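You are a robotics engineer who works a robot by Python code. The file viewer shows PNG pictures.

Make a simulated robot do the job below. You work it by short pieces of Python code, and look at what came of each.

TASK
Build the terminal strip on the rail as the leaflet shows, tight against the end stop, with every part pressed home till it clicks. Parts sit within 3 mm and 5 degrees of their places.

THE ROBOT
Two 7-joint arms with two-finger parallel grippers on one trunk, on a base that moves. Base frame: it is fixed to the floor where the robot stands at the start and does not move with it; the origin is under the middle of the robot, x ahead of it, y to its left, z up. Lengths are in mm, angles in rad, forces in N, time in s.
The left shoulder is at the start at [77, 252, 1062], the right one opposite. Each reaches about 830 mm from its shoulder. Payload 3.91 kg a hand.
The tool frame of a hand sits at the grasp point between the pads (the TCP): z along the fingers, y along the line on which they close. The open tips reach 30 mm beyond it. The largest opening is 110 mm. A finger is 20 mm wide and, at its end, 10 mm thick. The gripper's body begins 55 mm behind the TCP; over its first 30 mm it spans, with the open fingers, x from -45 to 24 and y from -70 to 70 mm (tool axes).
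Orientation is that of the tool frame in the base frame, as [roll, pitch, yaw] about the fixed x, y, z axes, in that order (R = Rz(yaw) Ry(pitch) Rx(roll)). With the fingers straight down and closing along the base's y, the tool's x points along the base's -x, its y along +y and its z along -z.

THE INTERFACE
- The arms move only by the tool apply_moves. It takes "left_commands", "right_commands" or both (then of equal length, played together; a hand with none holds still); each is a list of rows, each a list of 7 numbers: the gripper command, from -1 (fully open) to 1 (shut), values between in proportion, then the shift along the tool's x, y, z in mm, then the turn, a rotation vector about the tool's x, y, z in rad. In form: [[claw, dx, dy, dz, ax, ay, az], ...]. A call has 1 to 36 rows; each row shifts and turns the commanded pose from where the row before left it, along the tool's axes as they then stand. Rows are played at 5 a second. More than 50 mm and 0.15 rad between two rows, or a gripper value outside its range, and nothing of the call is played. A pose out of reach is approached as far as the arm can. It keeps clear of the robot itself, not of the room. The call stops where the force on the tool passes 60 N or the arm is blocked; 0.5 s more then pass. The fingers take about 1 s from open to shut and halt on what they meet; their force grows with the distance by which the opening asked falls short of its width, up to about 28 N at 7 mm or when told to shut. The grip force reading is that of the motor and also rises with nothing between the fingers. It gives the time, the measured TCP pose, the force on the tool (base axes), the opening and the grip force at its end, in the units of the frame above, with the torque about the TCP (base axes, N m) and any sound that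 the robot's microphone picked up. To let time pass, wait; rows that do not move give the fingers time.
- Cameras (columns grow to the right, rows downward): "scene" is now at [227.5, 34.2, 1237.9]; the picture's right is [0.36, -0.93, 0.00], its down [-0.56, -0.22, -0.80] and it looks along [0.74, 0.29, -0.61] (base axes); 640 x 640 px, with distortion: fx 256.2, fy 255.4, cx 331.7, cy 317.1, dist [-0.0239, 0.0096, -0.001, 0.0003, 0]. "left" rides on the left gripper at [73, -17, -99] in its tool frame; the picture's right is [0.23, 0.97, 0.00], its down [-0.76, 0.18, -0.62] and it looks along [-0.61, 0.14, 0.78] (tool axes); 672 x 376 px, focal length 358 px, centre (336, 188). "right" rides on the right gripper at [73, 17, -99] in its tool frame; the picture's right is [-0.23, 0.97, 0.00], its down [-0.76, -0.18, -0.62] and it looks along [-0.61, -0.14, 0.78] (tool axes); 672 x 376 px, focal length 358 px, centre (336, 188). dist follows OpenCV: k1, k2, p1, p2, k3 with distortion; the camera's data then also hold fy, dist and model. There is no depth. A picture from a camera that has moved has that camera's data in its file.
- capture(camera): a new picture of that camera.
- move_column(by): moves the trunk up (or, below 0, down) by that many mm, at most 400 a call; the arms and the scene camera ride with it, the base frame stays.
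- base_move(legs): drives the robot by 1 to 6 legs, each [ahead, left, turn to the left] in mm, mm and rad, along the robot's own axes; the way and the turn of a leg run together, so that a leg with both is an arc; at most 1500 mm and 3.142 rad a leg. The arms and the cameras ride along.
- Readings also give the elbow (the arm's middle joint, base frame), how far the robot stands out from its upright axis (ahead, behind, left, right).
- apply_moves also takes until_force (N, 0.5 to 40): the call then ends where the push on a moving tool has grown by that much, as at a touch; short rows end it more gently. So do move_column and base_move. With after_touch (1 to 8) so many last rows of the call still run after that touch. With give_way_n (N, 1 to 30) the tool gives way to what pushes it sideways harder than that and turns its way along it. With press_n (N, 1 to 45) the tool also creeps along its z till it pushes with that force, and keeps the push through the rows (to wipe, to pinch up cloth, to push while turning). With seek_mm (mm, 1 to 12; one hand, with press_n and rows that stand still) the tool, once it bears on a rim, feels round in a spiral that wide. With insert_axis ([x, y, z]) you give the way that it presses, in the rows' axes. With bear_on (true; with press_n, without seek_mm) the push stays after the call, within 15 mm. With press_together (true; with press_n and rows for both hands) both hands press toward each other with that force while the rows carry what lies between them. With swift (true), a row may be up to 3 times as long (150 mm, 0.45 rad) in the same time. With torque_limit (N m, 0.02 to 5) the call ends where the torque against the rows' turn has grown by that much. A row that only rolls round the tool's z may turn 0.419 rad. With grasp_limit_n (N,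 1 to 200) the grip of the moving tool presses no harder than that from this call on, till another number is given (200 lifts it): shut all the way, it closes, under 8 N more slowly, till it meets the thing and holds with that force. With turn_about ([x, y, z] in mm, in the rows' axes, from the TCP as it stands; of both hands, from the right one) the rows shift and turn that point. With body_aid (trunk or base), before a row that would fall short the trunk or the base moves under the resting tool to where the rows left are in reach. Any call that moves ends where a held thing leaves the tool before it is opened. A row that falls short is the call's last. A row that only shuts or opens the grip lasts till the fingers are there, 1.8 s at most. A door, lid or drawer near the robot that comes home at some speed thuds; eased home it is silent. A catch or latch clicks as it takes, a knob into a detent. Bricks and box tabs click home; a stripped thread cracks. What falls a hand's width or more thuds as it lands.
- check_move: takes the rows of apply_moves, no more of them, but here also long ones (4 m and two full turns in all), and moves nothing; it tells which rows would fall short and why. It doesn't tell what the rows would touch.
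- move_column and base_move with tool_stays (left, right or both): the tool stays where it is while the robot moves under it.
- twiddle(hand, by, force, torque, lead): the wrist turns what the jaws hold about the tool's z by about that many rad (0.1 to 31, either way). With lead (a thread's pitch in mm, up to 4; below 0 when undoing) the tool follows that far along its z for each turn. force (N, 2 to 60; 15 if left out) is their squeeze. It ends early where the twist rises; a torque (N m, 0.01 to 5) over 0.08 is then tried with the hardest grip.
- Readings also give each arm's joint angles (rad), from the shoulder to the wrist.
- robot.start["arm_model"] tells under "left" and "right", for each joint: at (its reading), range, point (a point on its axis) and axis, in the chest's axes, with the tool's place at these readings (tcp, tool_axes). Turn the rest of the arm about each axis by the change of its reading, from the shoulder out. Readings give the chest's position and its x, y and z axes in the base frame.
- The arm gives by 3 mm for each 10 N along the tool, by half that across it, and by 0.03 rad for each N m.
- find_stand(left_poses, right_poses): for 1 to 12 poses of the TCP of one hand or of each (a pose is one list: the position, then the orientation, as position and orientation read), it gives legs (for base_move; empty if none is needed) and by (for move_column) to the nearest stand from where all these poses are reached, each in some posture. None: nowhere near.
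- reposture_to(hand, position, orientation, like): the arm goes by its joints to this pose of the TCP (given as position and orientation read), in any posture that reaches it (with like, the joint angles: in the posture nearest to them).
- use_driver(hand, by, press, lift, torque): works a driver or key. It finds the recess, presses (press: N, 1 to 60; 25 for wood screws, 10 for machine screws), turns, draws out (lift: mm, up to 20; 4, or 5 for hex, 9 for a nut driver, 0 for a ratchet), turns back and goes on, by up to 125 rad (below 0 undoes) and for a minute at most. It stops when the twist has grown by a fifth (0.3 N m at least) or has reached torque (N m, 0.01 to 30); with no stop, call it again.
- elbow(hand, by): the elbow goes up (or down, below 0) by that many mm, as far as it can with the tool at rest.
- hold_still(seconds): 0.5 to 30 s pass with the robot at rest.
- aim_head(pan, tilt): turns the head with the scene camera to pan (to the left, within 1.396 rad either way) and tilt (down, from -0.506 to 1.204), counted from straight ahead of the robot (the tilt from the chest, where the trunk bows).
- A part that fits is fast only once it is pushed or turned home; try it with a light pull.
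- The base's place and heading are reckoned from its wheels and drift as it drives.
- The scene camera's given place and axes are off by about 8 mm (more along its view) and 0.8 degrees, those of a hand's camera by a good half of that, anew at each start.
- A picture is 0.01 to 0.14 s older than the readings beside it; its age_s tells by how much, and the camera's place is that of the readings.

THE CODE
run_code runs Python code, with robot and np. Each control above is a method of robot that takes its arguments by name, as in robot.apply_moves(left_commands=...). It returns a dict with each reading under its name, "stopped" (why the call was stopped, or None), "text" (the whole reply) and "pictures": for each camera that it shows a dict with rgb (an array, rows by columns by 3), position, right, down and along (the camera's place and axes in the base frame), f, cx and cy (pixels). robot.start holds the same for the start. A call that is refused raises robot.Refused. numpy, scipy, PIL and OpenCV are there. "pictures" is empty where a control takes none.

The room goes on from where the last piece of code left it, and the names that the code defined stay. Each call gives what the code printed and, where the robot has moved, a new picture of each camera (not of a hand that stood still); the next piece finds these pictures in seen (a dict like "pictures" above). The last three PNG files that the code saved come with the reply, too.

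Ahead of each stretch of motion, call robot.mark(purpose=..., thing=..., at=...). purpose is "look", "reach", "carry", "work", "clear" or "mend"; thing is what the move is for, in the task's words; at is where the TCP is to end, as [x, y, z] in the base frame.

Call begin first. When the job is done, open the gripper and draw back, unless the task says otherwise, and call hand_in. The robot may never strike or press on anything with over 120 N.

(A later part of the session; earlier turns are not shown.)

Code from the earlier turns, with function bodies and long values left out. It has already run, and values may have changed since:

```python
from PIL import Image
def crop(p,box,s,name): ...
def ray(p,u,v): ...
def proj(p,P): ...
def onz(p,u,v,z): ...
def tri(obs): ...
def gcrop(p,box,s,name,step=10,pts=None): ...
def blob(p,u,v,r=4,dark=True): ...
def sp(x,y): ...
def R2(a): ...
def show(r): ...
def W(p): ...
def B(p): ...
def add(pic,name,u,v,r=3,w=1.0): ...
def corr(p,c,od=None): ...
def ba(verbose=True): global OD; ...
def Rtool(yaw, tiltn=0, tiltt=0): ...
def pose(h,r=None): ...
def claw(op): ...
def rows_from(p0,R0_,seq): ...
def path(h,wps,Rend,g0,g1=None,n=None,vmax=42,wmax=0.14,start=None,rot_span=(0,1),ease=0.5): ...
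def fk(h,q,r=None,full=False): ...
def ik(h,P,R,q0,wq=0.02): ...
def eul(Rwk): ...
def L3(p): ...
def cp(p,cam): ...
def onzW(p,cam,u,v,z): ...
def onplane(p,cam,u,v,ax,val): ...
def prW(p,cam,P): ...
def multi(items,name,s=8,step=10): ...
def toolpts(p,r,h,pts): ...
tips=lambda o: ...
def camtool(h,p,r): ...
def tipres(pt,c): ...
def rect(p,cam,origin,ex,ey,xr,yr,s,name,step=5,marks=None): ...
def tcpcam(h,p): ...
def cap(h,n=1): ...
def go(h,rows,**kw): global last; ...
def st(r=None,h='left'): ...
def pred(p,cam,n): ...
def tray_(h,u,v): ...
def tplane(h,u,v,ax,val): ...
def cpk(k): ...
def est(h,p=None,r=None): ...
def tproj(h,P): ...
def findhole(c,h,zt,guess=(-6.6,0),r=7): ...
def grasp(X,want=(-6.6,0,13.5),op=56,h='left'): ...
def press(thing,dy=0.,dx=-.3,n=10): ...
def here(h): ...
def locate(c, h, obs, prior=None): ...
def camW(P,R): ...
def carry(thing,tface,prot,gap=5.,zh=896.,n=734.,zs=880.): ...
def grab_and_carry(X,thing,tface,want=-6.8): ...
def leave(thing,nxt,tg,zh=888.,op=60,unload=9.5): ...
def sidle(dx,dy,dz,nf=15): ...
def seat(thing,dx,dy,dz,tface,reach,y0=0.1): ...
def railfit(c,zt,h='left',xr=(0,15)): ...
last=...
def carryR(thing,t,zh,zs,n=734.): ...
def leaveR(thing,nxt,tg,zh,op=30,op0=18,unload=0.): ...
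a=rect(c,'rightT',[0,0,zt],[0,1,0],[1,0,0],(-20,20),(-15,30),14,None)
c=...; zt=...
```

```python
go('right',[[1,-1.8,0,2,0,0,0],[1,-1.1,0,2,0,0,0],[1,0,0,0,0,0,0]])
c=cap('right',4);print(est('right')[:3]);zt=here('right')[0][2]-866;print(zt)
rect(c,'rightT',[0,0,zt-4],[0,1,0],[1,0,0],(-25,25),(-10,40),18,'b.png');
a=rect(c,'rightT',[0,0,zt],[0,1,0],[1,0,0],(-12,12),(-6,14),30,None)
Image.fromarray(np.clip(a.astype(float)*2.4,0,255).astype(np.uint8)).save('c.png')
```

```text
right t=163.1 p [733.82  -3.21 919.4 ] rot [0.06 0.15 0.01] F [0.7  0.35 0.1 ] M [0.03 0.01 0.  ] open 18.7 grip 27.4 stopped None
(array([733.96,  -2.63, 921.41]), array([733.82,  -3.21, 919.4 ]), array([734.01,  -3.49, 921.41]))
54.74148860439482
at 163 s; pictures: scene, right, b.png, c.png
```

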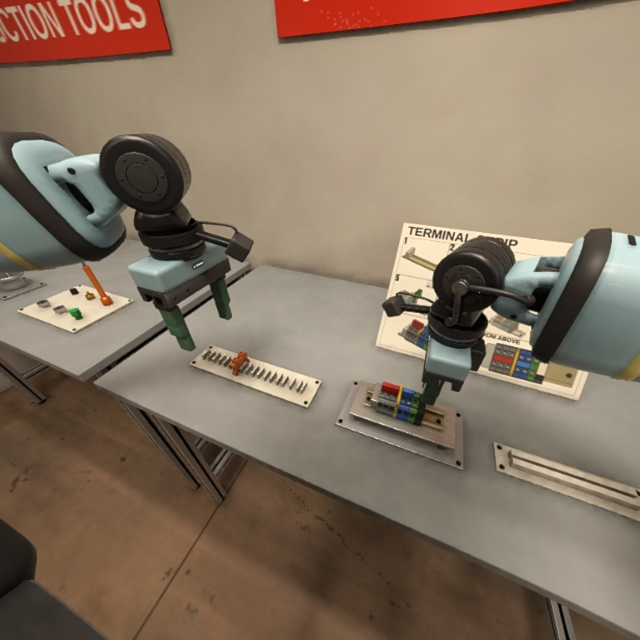

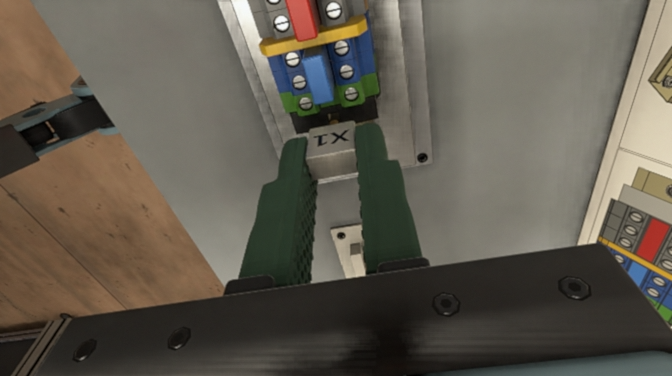

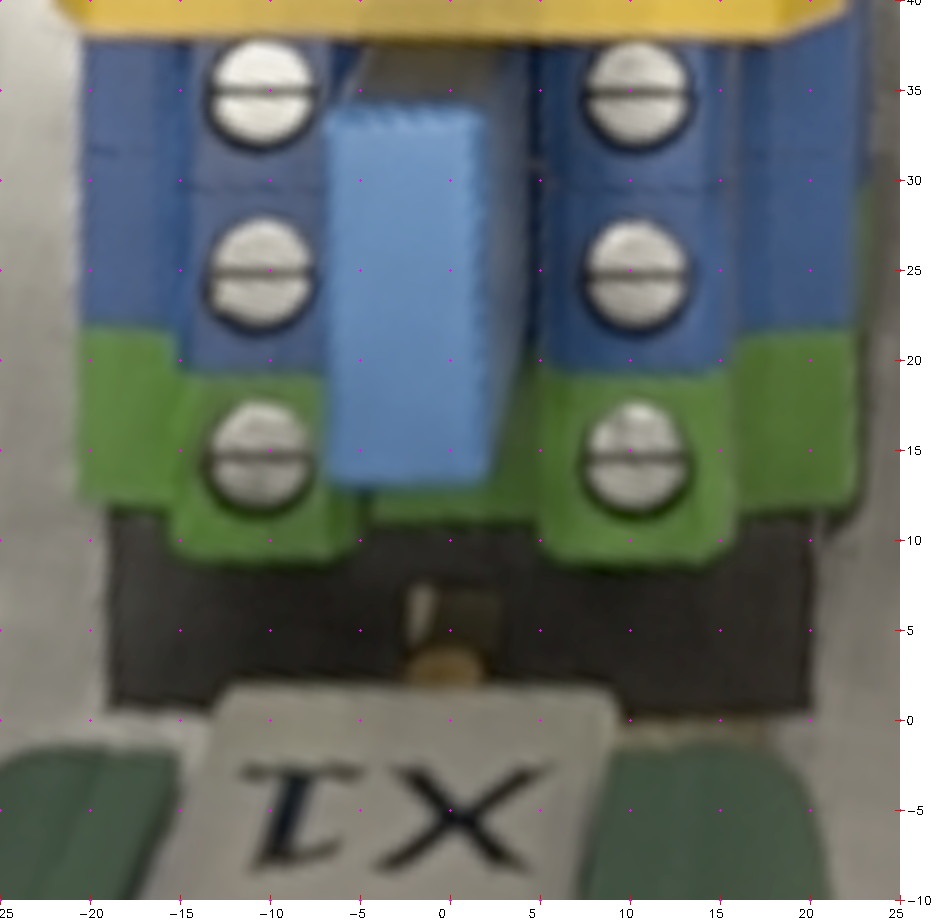

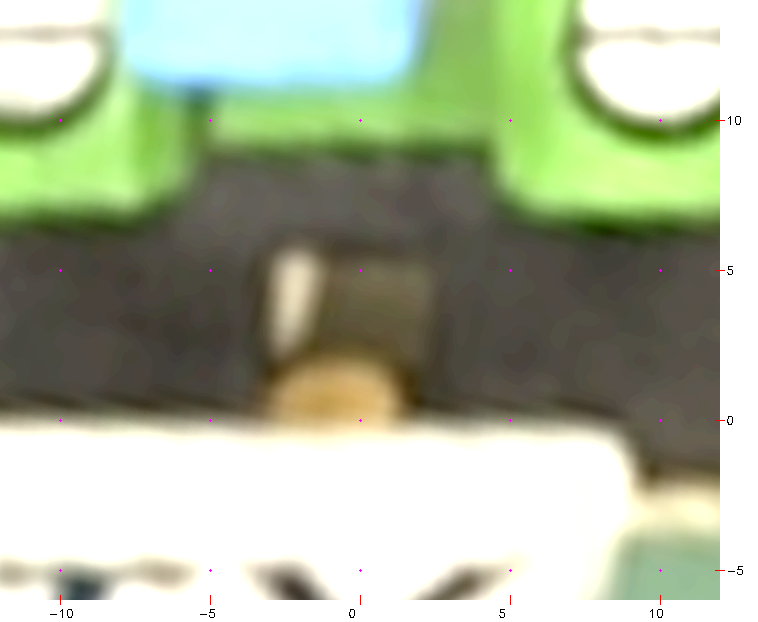

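```python
robot.mark(purpose="work",thing="white marker",at=L3(B([733.9,-2.5,905])))
go('right',[[1,.55,0,.6,0,0,0],[1,0,0,.8,0,0,0]]+[[1,0,0,1.3,0,0,0]]*16,until_force=7.)
c=cap('right',3);print(est('right')[:3]);zt=here('right')[0][2]-866;print(zt)
rect(c,'rightT',[0,0,zt-4],[0,1,0],[1,0,0],(-25,25),(-10,40),18,'b.png');
```

```text
right t=166.5 p [733.85  -3.11 908.2 ] rot [0.17 0.15 0.01] F [ 0.78 -0.18  0.  ] M [ 0.04 -0.03 -0.03] open 18.7 grip 27.6 stopped stopped in row 14 (right hand): the force on the tool changed by as much as was asked; the commanded pose now lies on the row's line, as far along as the tool got
    ["stopped in row 14 (right hand): the force on the tool changed by as much as was asked; the commanded pose now lies on the row's line, as far along as the tool got"]
(array([734.32,  -2.93, 908.17]), array([733.85,  -3.11, 908.2 ]), array([733.45,  -3.13, 908.96]))
42.444180063897534
at 167 s; pictures: scene, right, b.png
```

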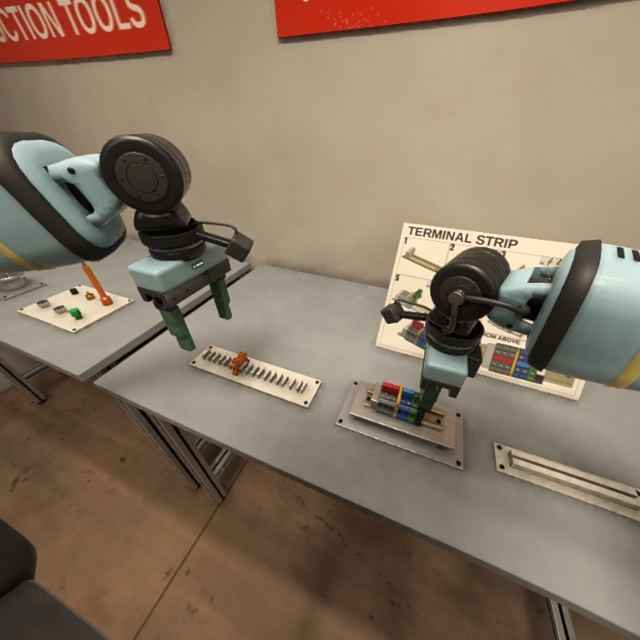

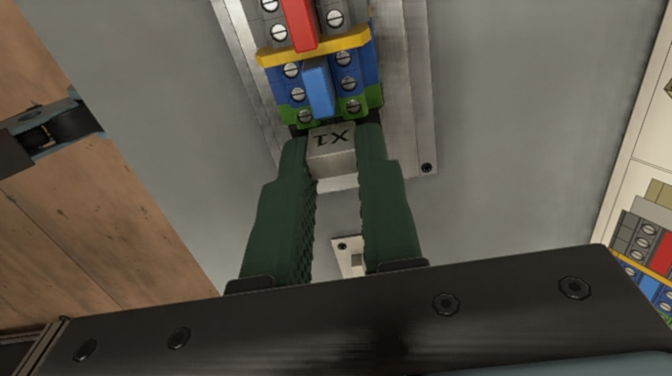

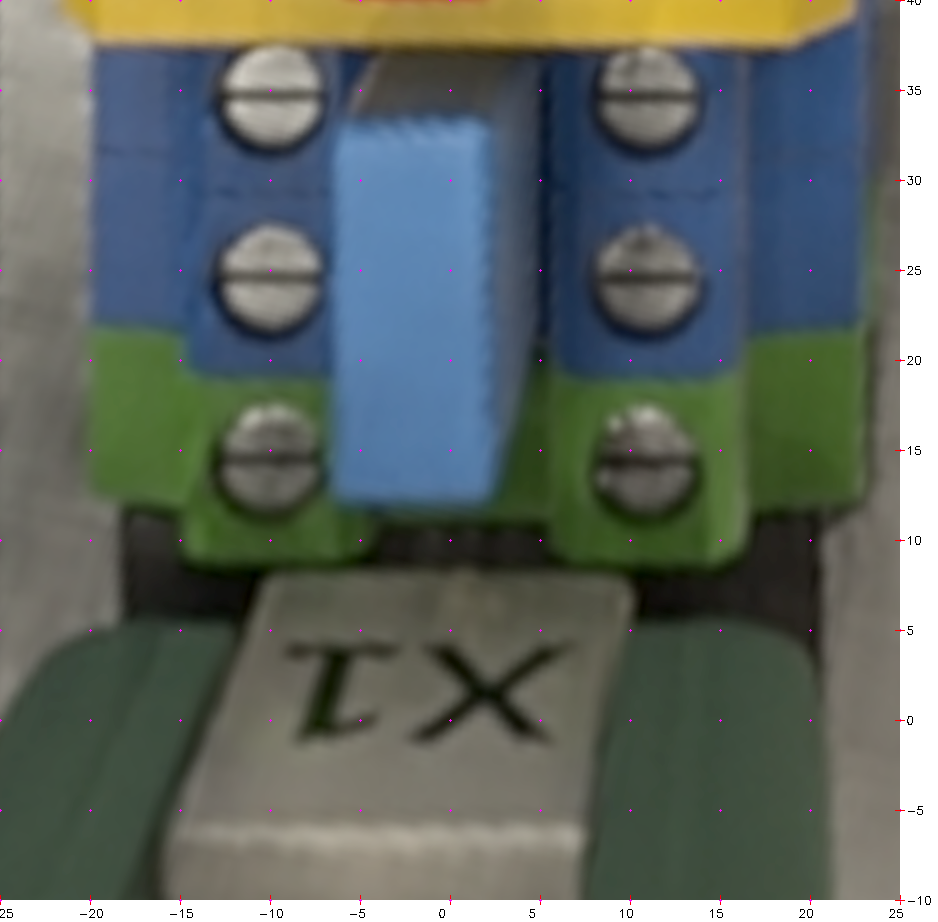

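```python
go('right',[[1,0,0,1.3,0,0,0]]*8,until_force=18.)
c=cap('right',3);print(est('right')[:3]);zt=here('right')[0][2]-866;print(zt)
rect(c,'rightT',[0,0,zt-4],[0,1,0],[1,0,0],(-25,25),(-10,40),18,'b.png');
```

```text
right t=168.3 p [733.99  -3.35 903.6 ] rot [ 0.4   0.15 -0.05] F [-0.84  1.23 13.5 ] M [0.09 0.03 0.02] open 18.7 grip 27.5 stopped None
    ['heard: snap']
(array([734.1 ,  -2.44, 905.95]), array([733.99,  -3.35, 903.6 ]), array([734.7 ,  -3.23, 904.83]))
38.79410750128466
at 168 s; pictures: scene, right, b.png
```

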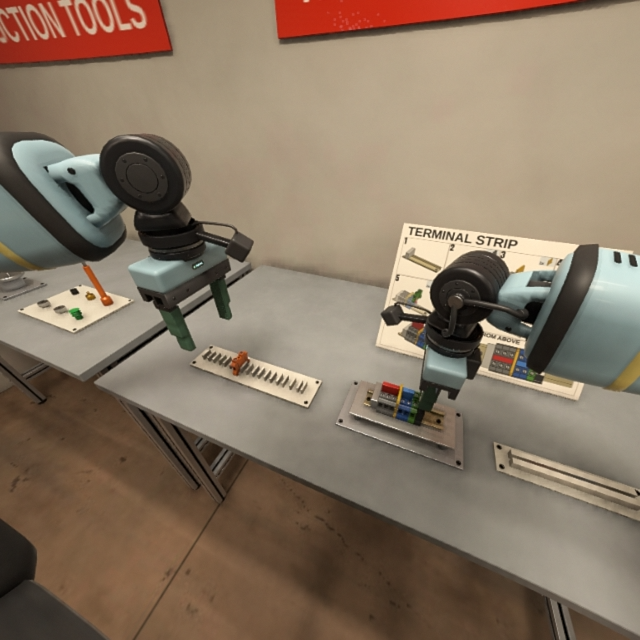

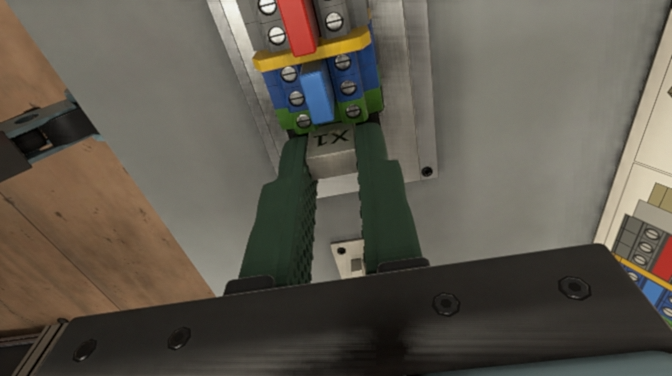

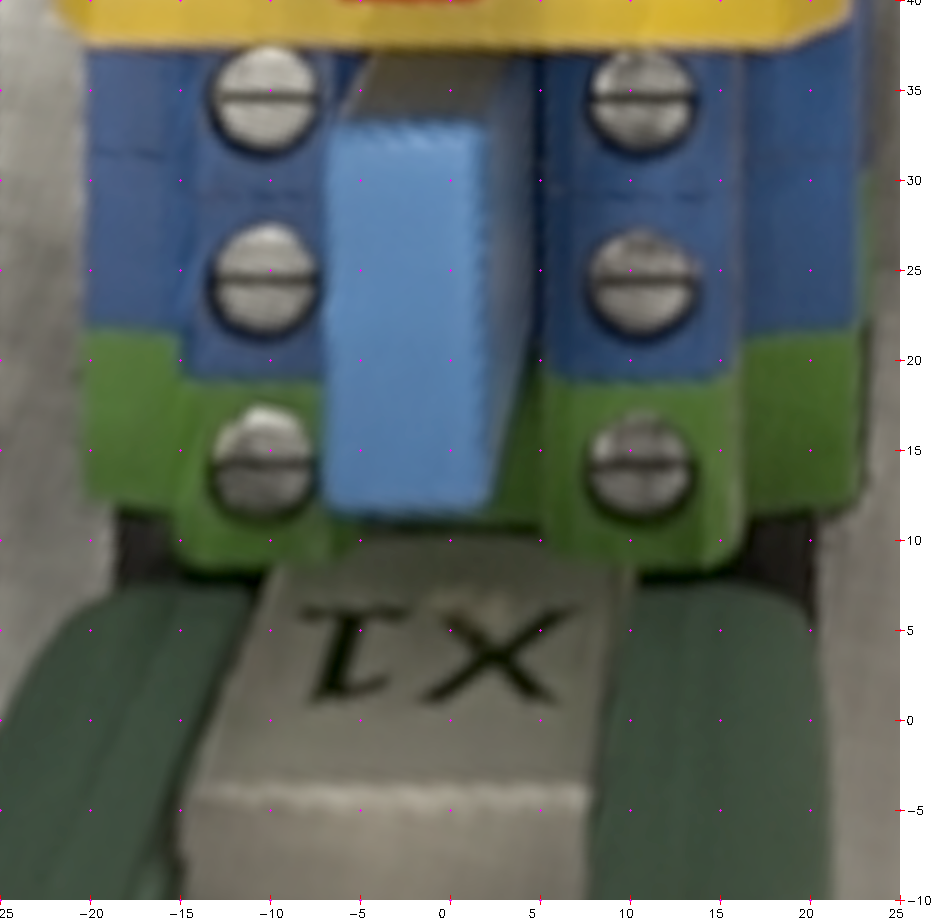

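```python
robot.mark(purpose="clear",thing="white marker",at=L3(B([670,-130,1030])))
g=claw(44)
go('right',[[1,0,0,-6.3,0,0,0],[g,0,0,0,0,0,0]])
if 'pop' not in last['text']:
    cur=here('right');p=cur[0]
    go('right',path('right',[[p[0],p[1],935],[p[0],p[1]-8,962]],cur[1],g,claw(70),start=cur,vmax=30,ease=.8))
    c=cap('right',4);zt=here('right')[0][2]-866
    gcrop(c,(260,0,410,170),6,'a.png',10)
    rect(c,'rightT',[0,0,zt-4],[0,1,0],[1,0,0],(-35,35),(-20,50),12,'b.png')
    s=cap('scene',5);gcrop(s,(330,360,475,470),8,'c.png',10)
```

```text
right t=169.0 p [733.8   -3.31 903.6 ] rot [0.11 0.15 0.01] F [-0.02 -0.51  0.  ] M [0.   0.   0.03] open 44.0 grip 0.2 stopped None
right t=169.9 p [732.46 -13.78 962.9 ] rot [0.11 0.09 0.01] F [0.02 0.1  0.6 ] M [-0.03 -0.03 -0.02] open 69.8 grip 0.0 stopped None
at 170 s; pictures: scene, right, a.png, b.png, c.png
```

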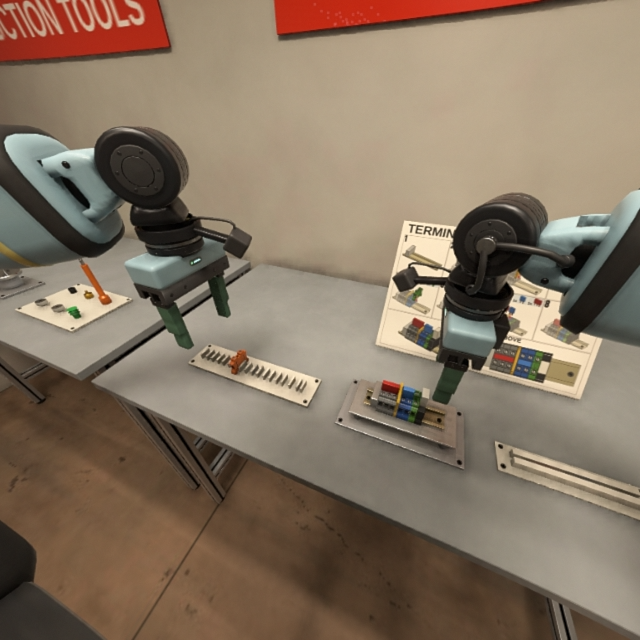

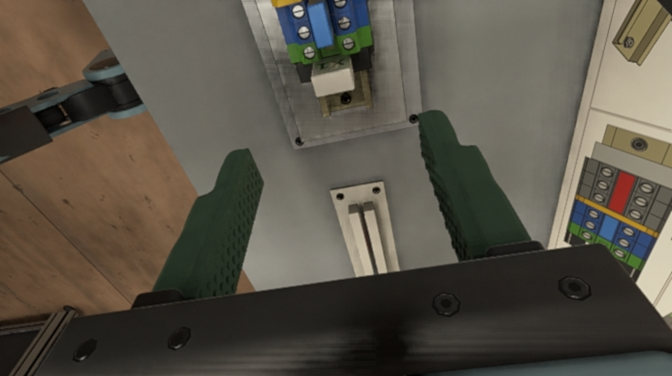

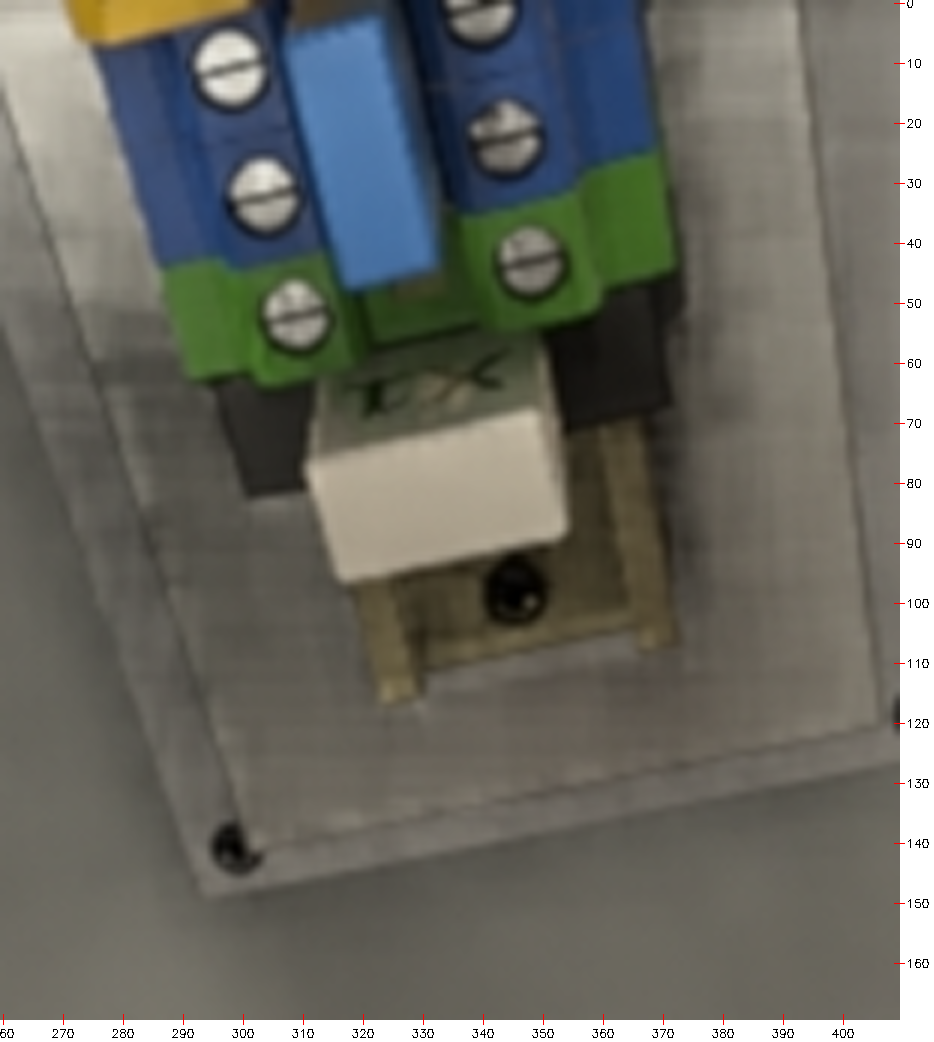

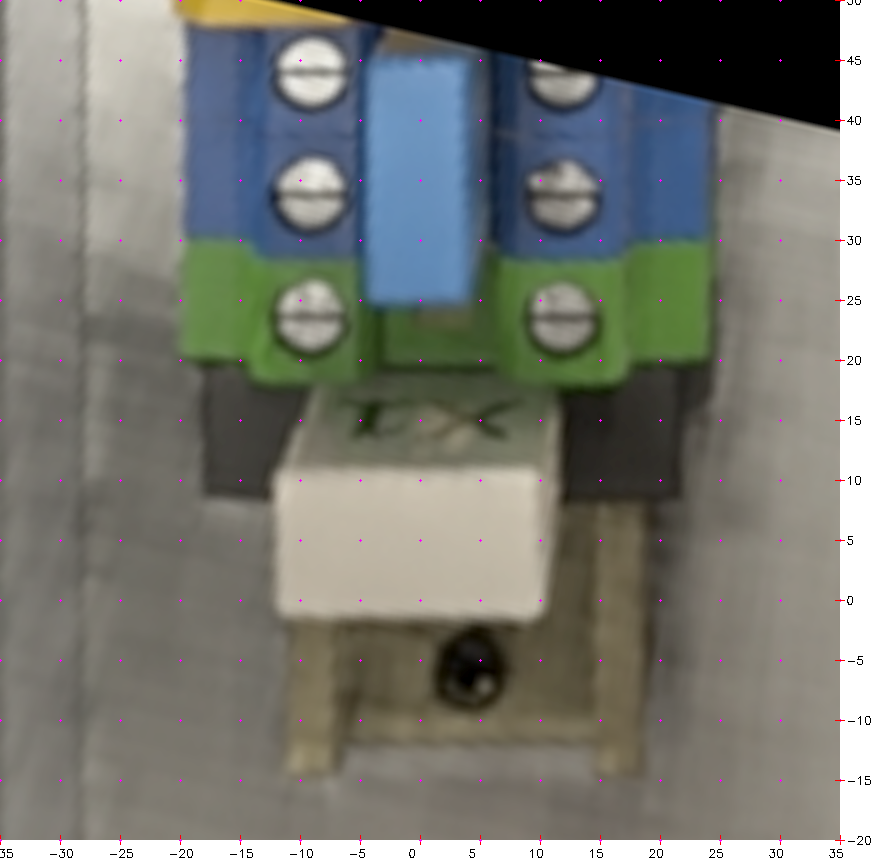

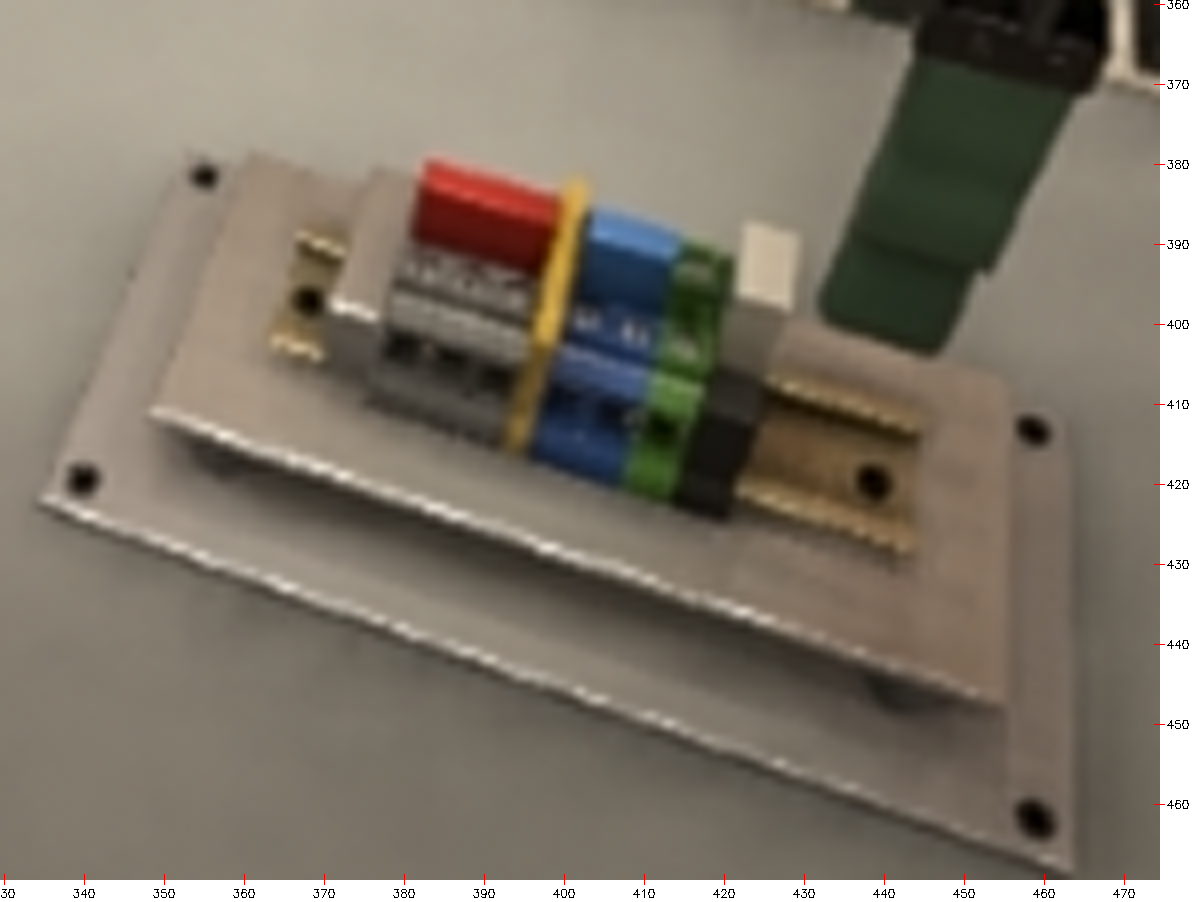

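```python
cur=here('right')
robot.mark(purpose="clear",thing="terminal strip",at=L3(B([665,-150,1025])))
go('right',path('right',[[665,-150,1025]],cur[1],claw(70),claw(90),start=cur,vmax=42,ease=.8))
s=cap('scene',4);gcrop(s,(180,215,640,480),3,'c.png',20)
```

```text
right t=171.5 p [ 665.89 -149.82 1024.9 ] rot [0.17 0.09 0.01] F [ 0.14  0.17 -1.1 ] M [-0.   -0.02  0.  ] open 90.1 grip 0.0 stopped None
at 172 s; pictures: scene, right, c.png
```

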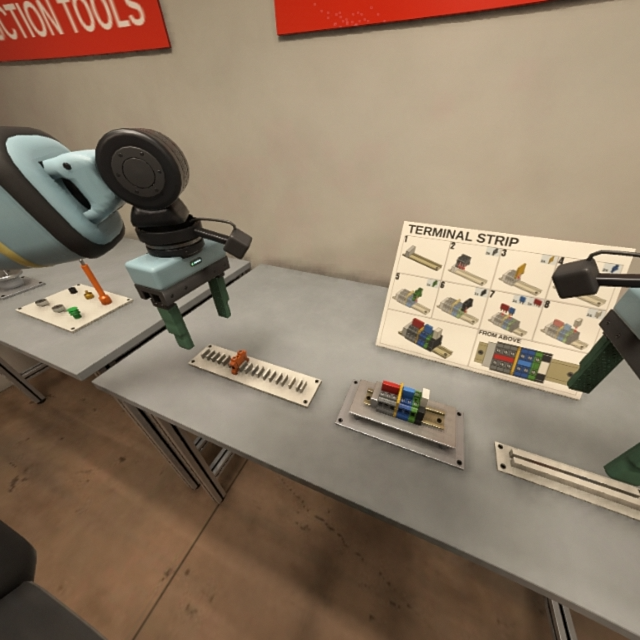

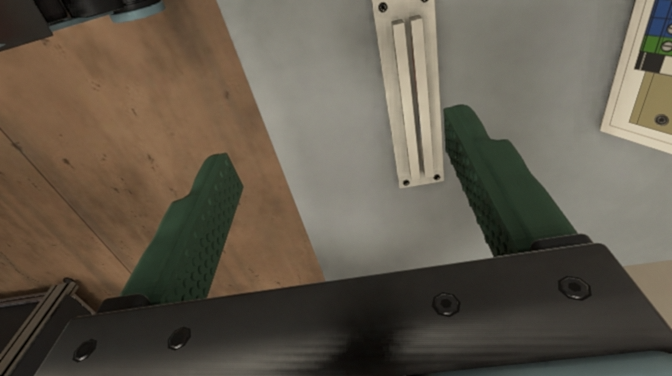

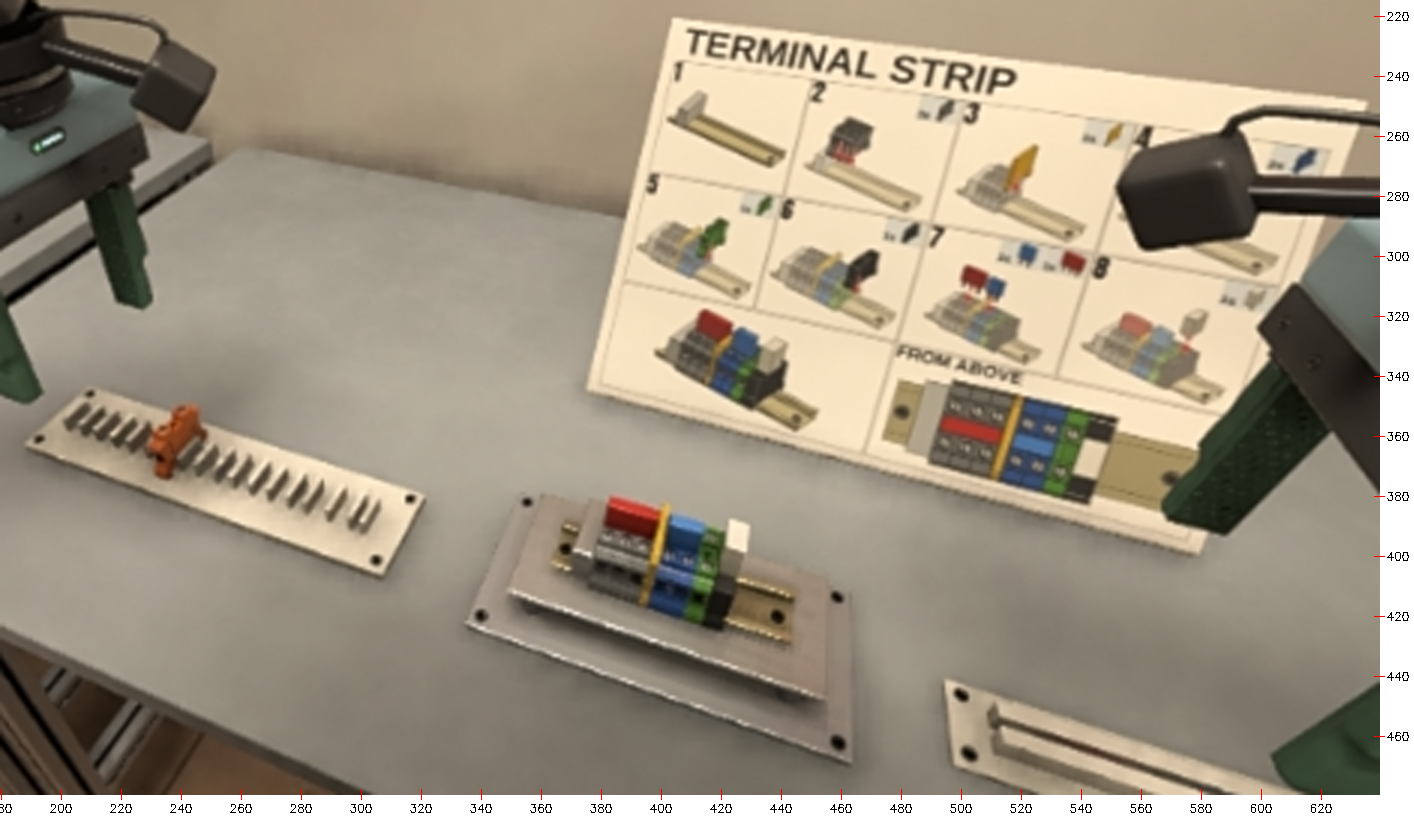

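Request:
hand_in()

```text
Handed in.
```

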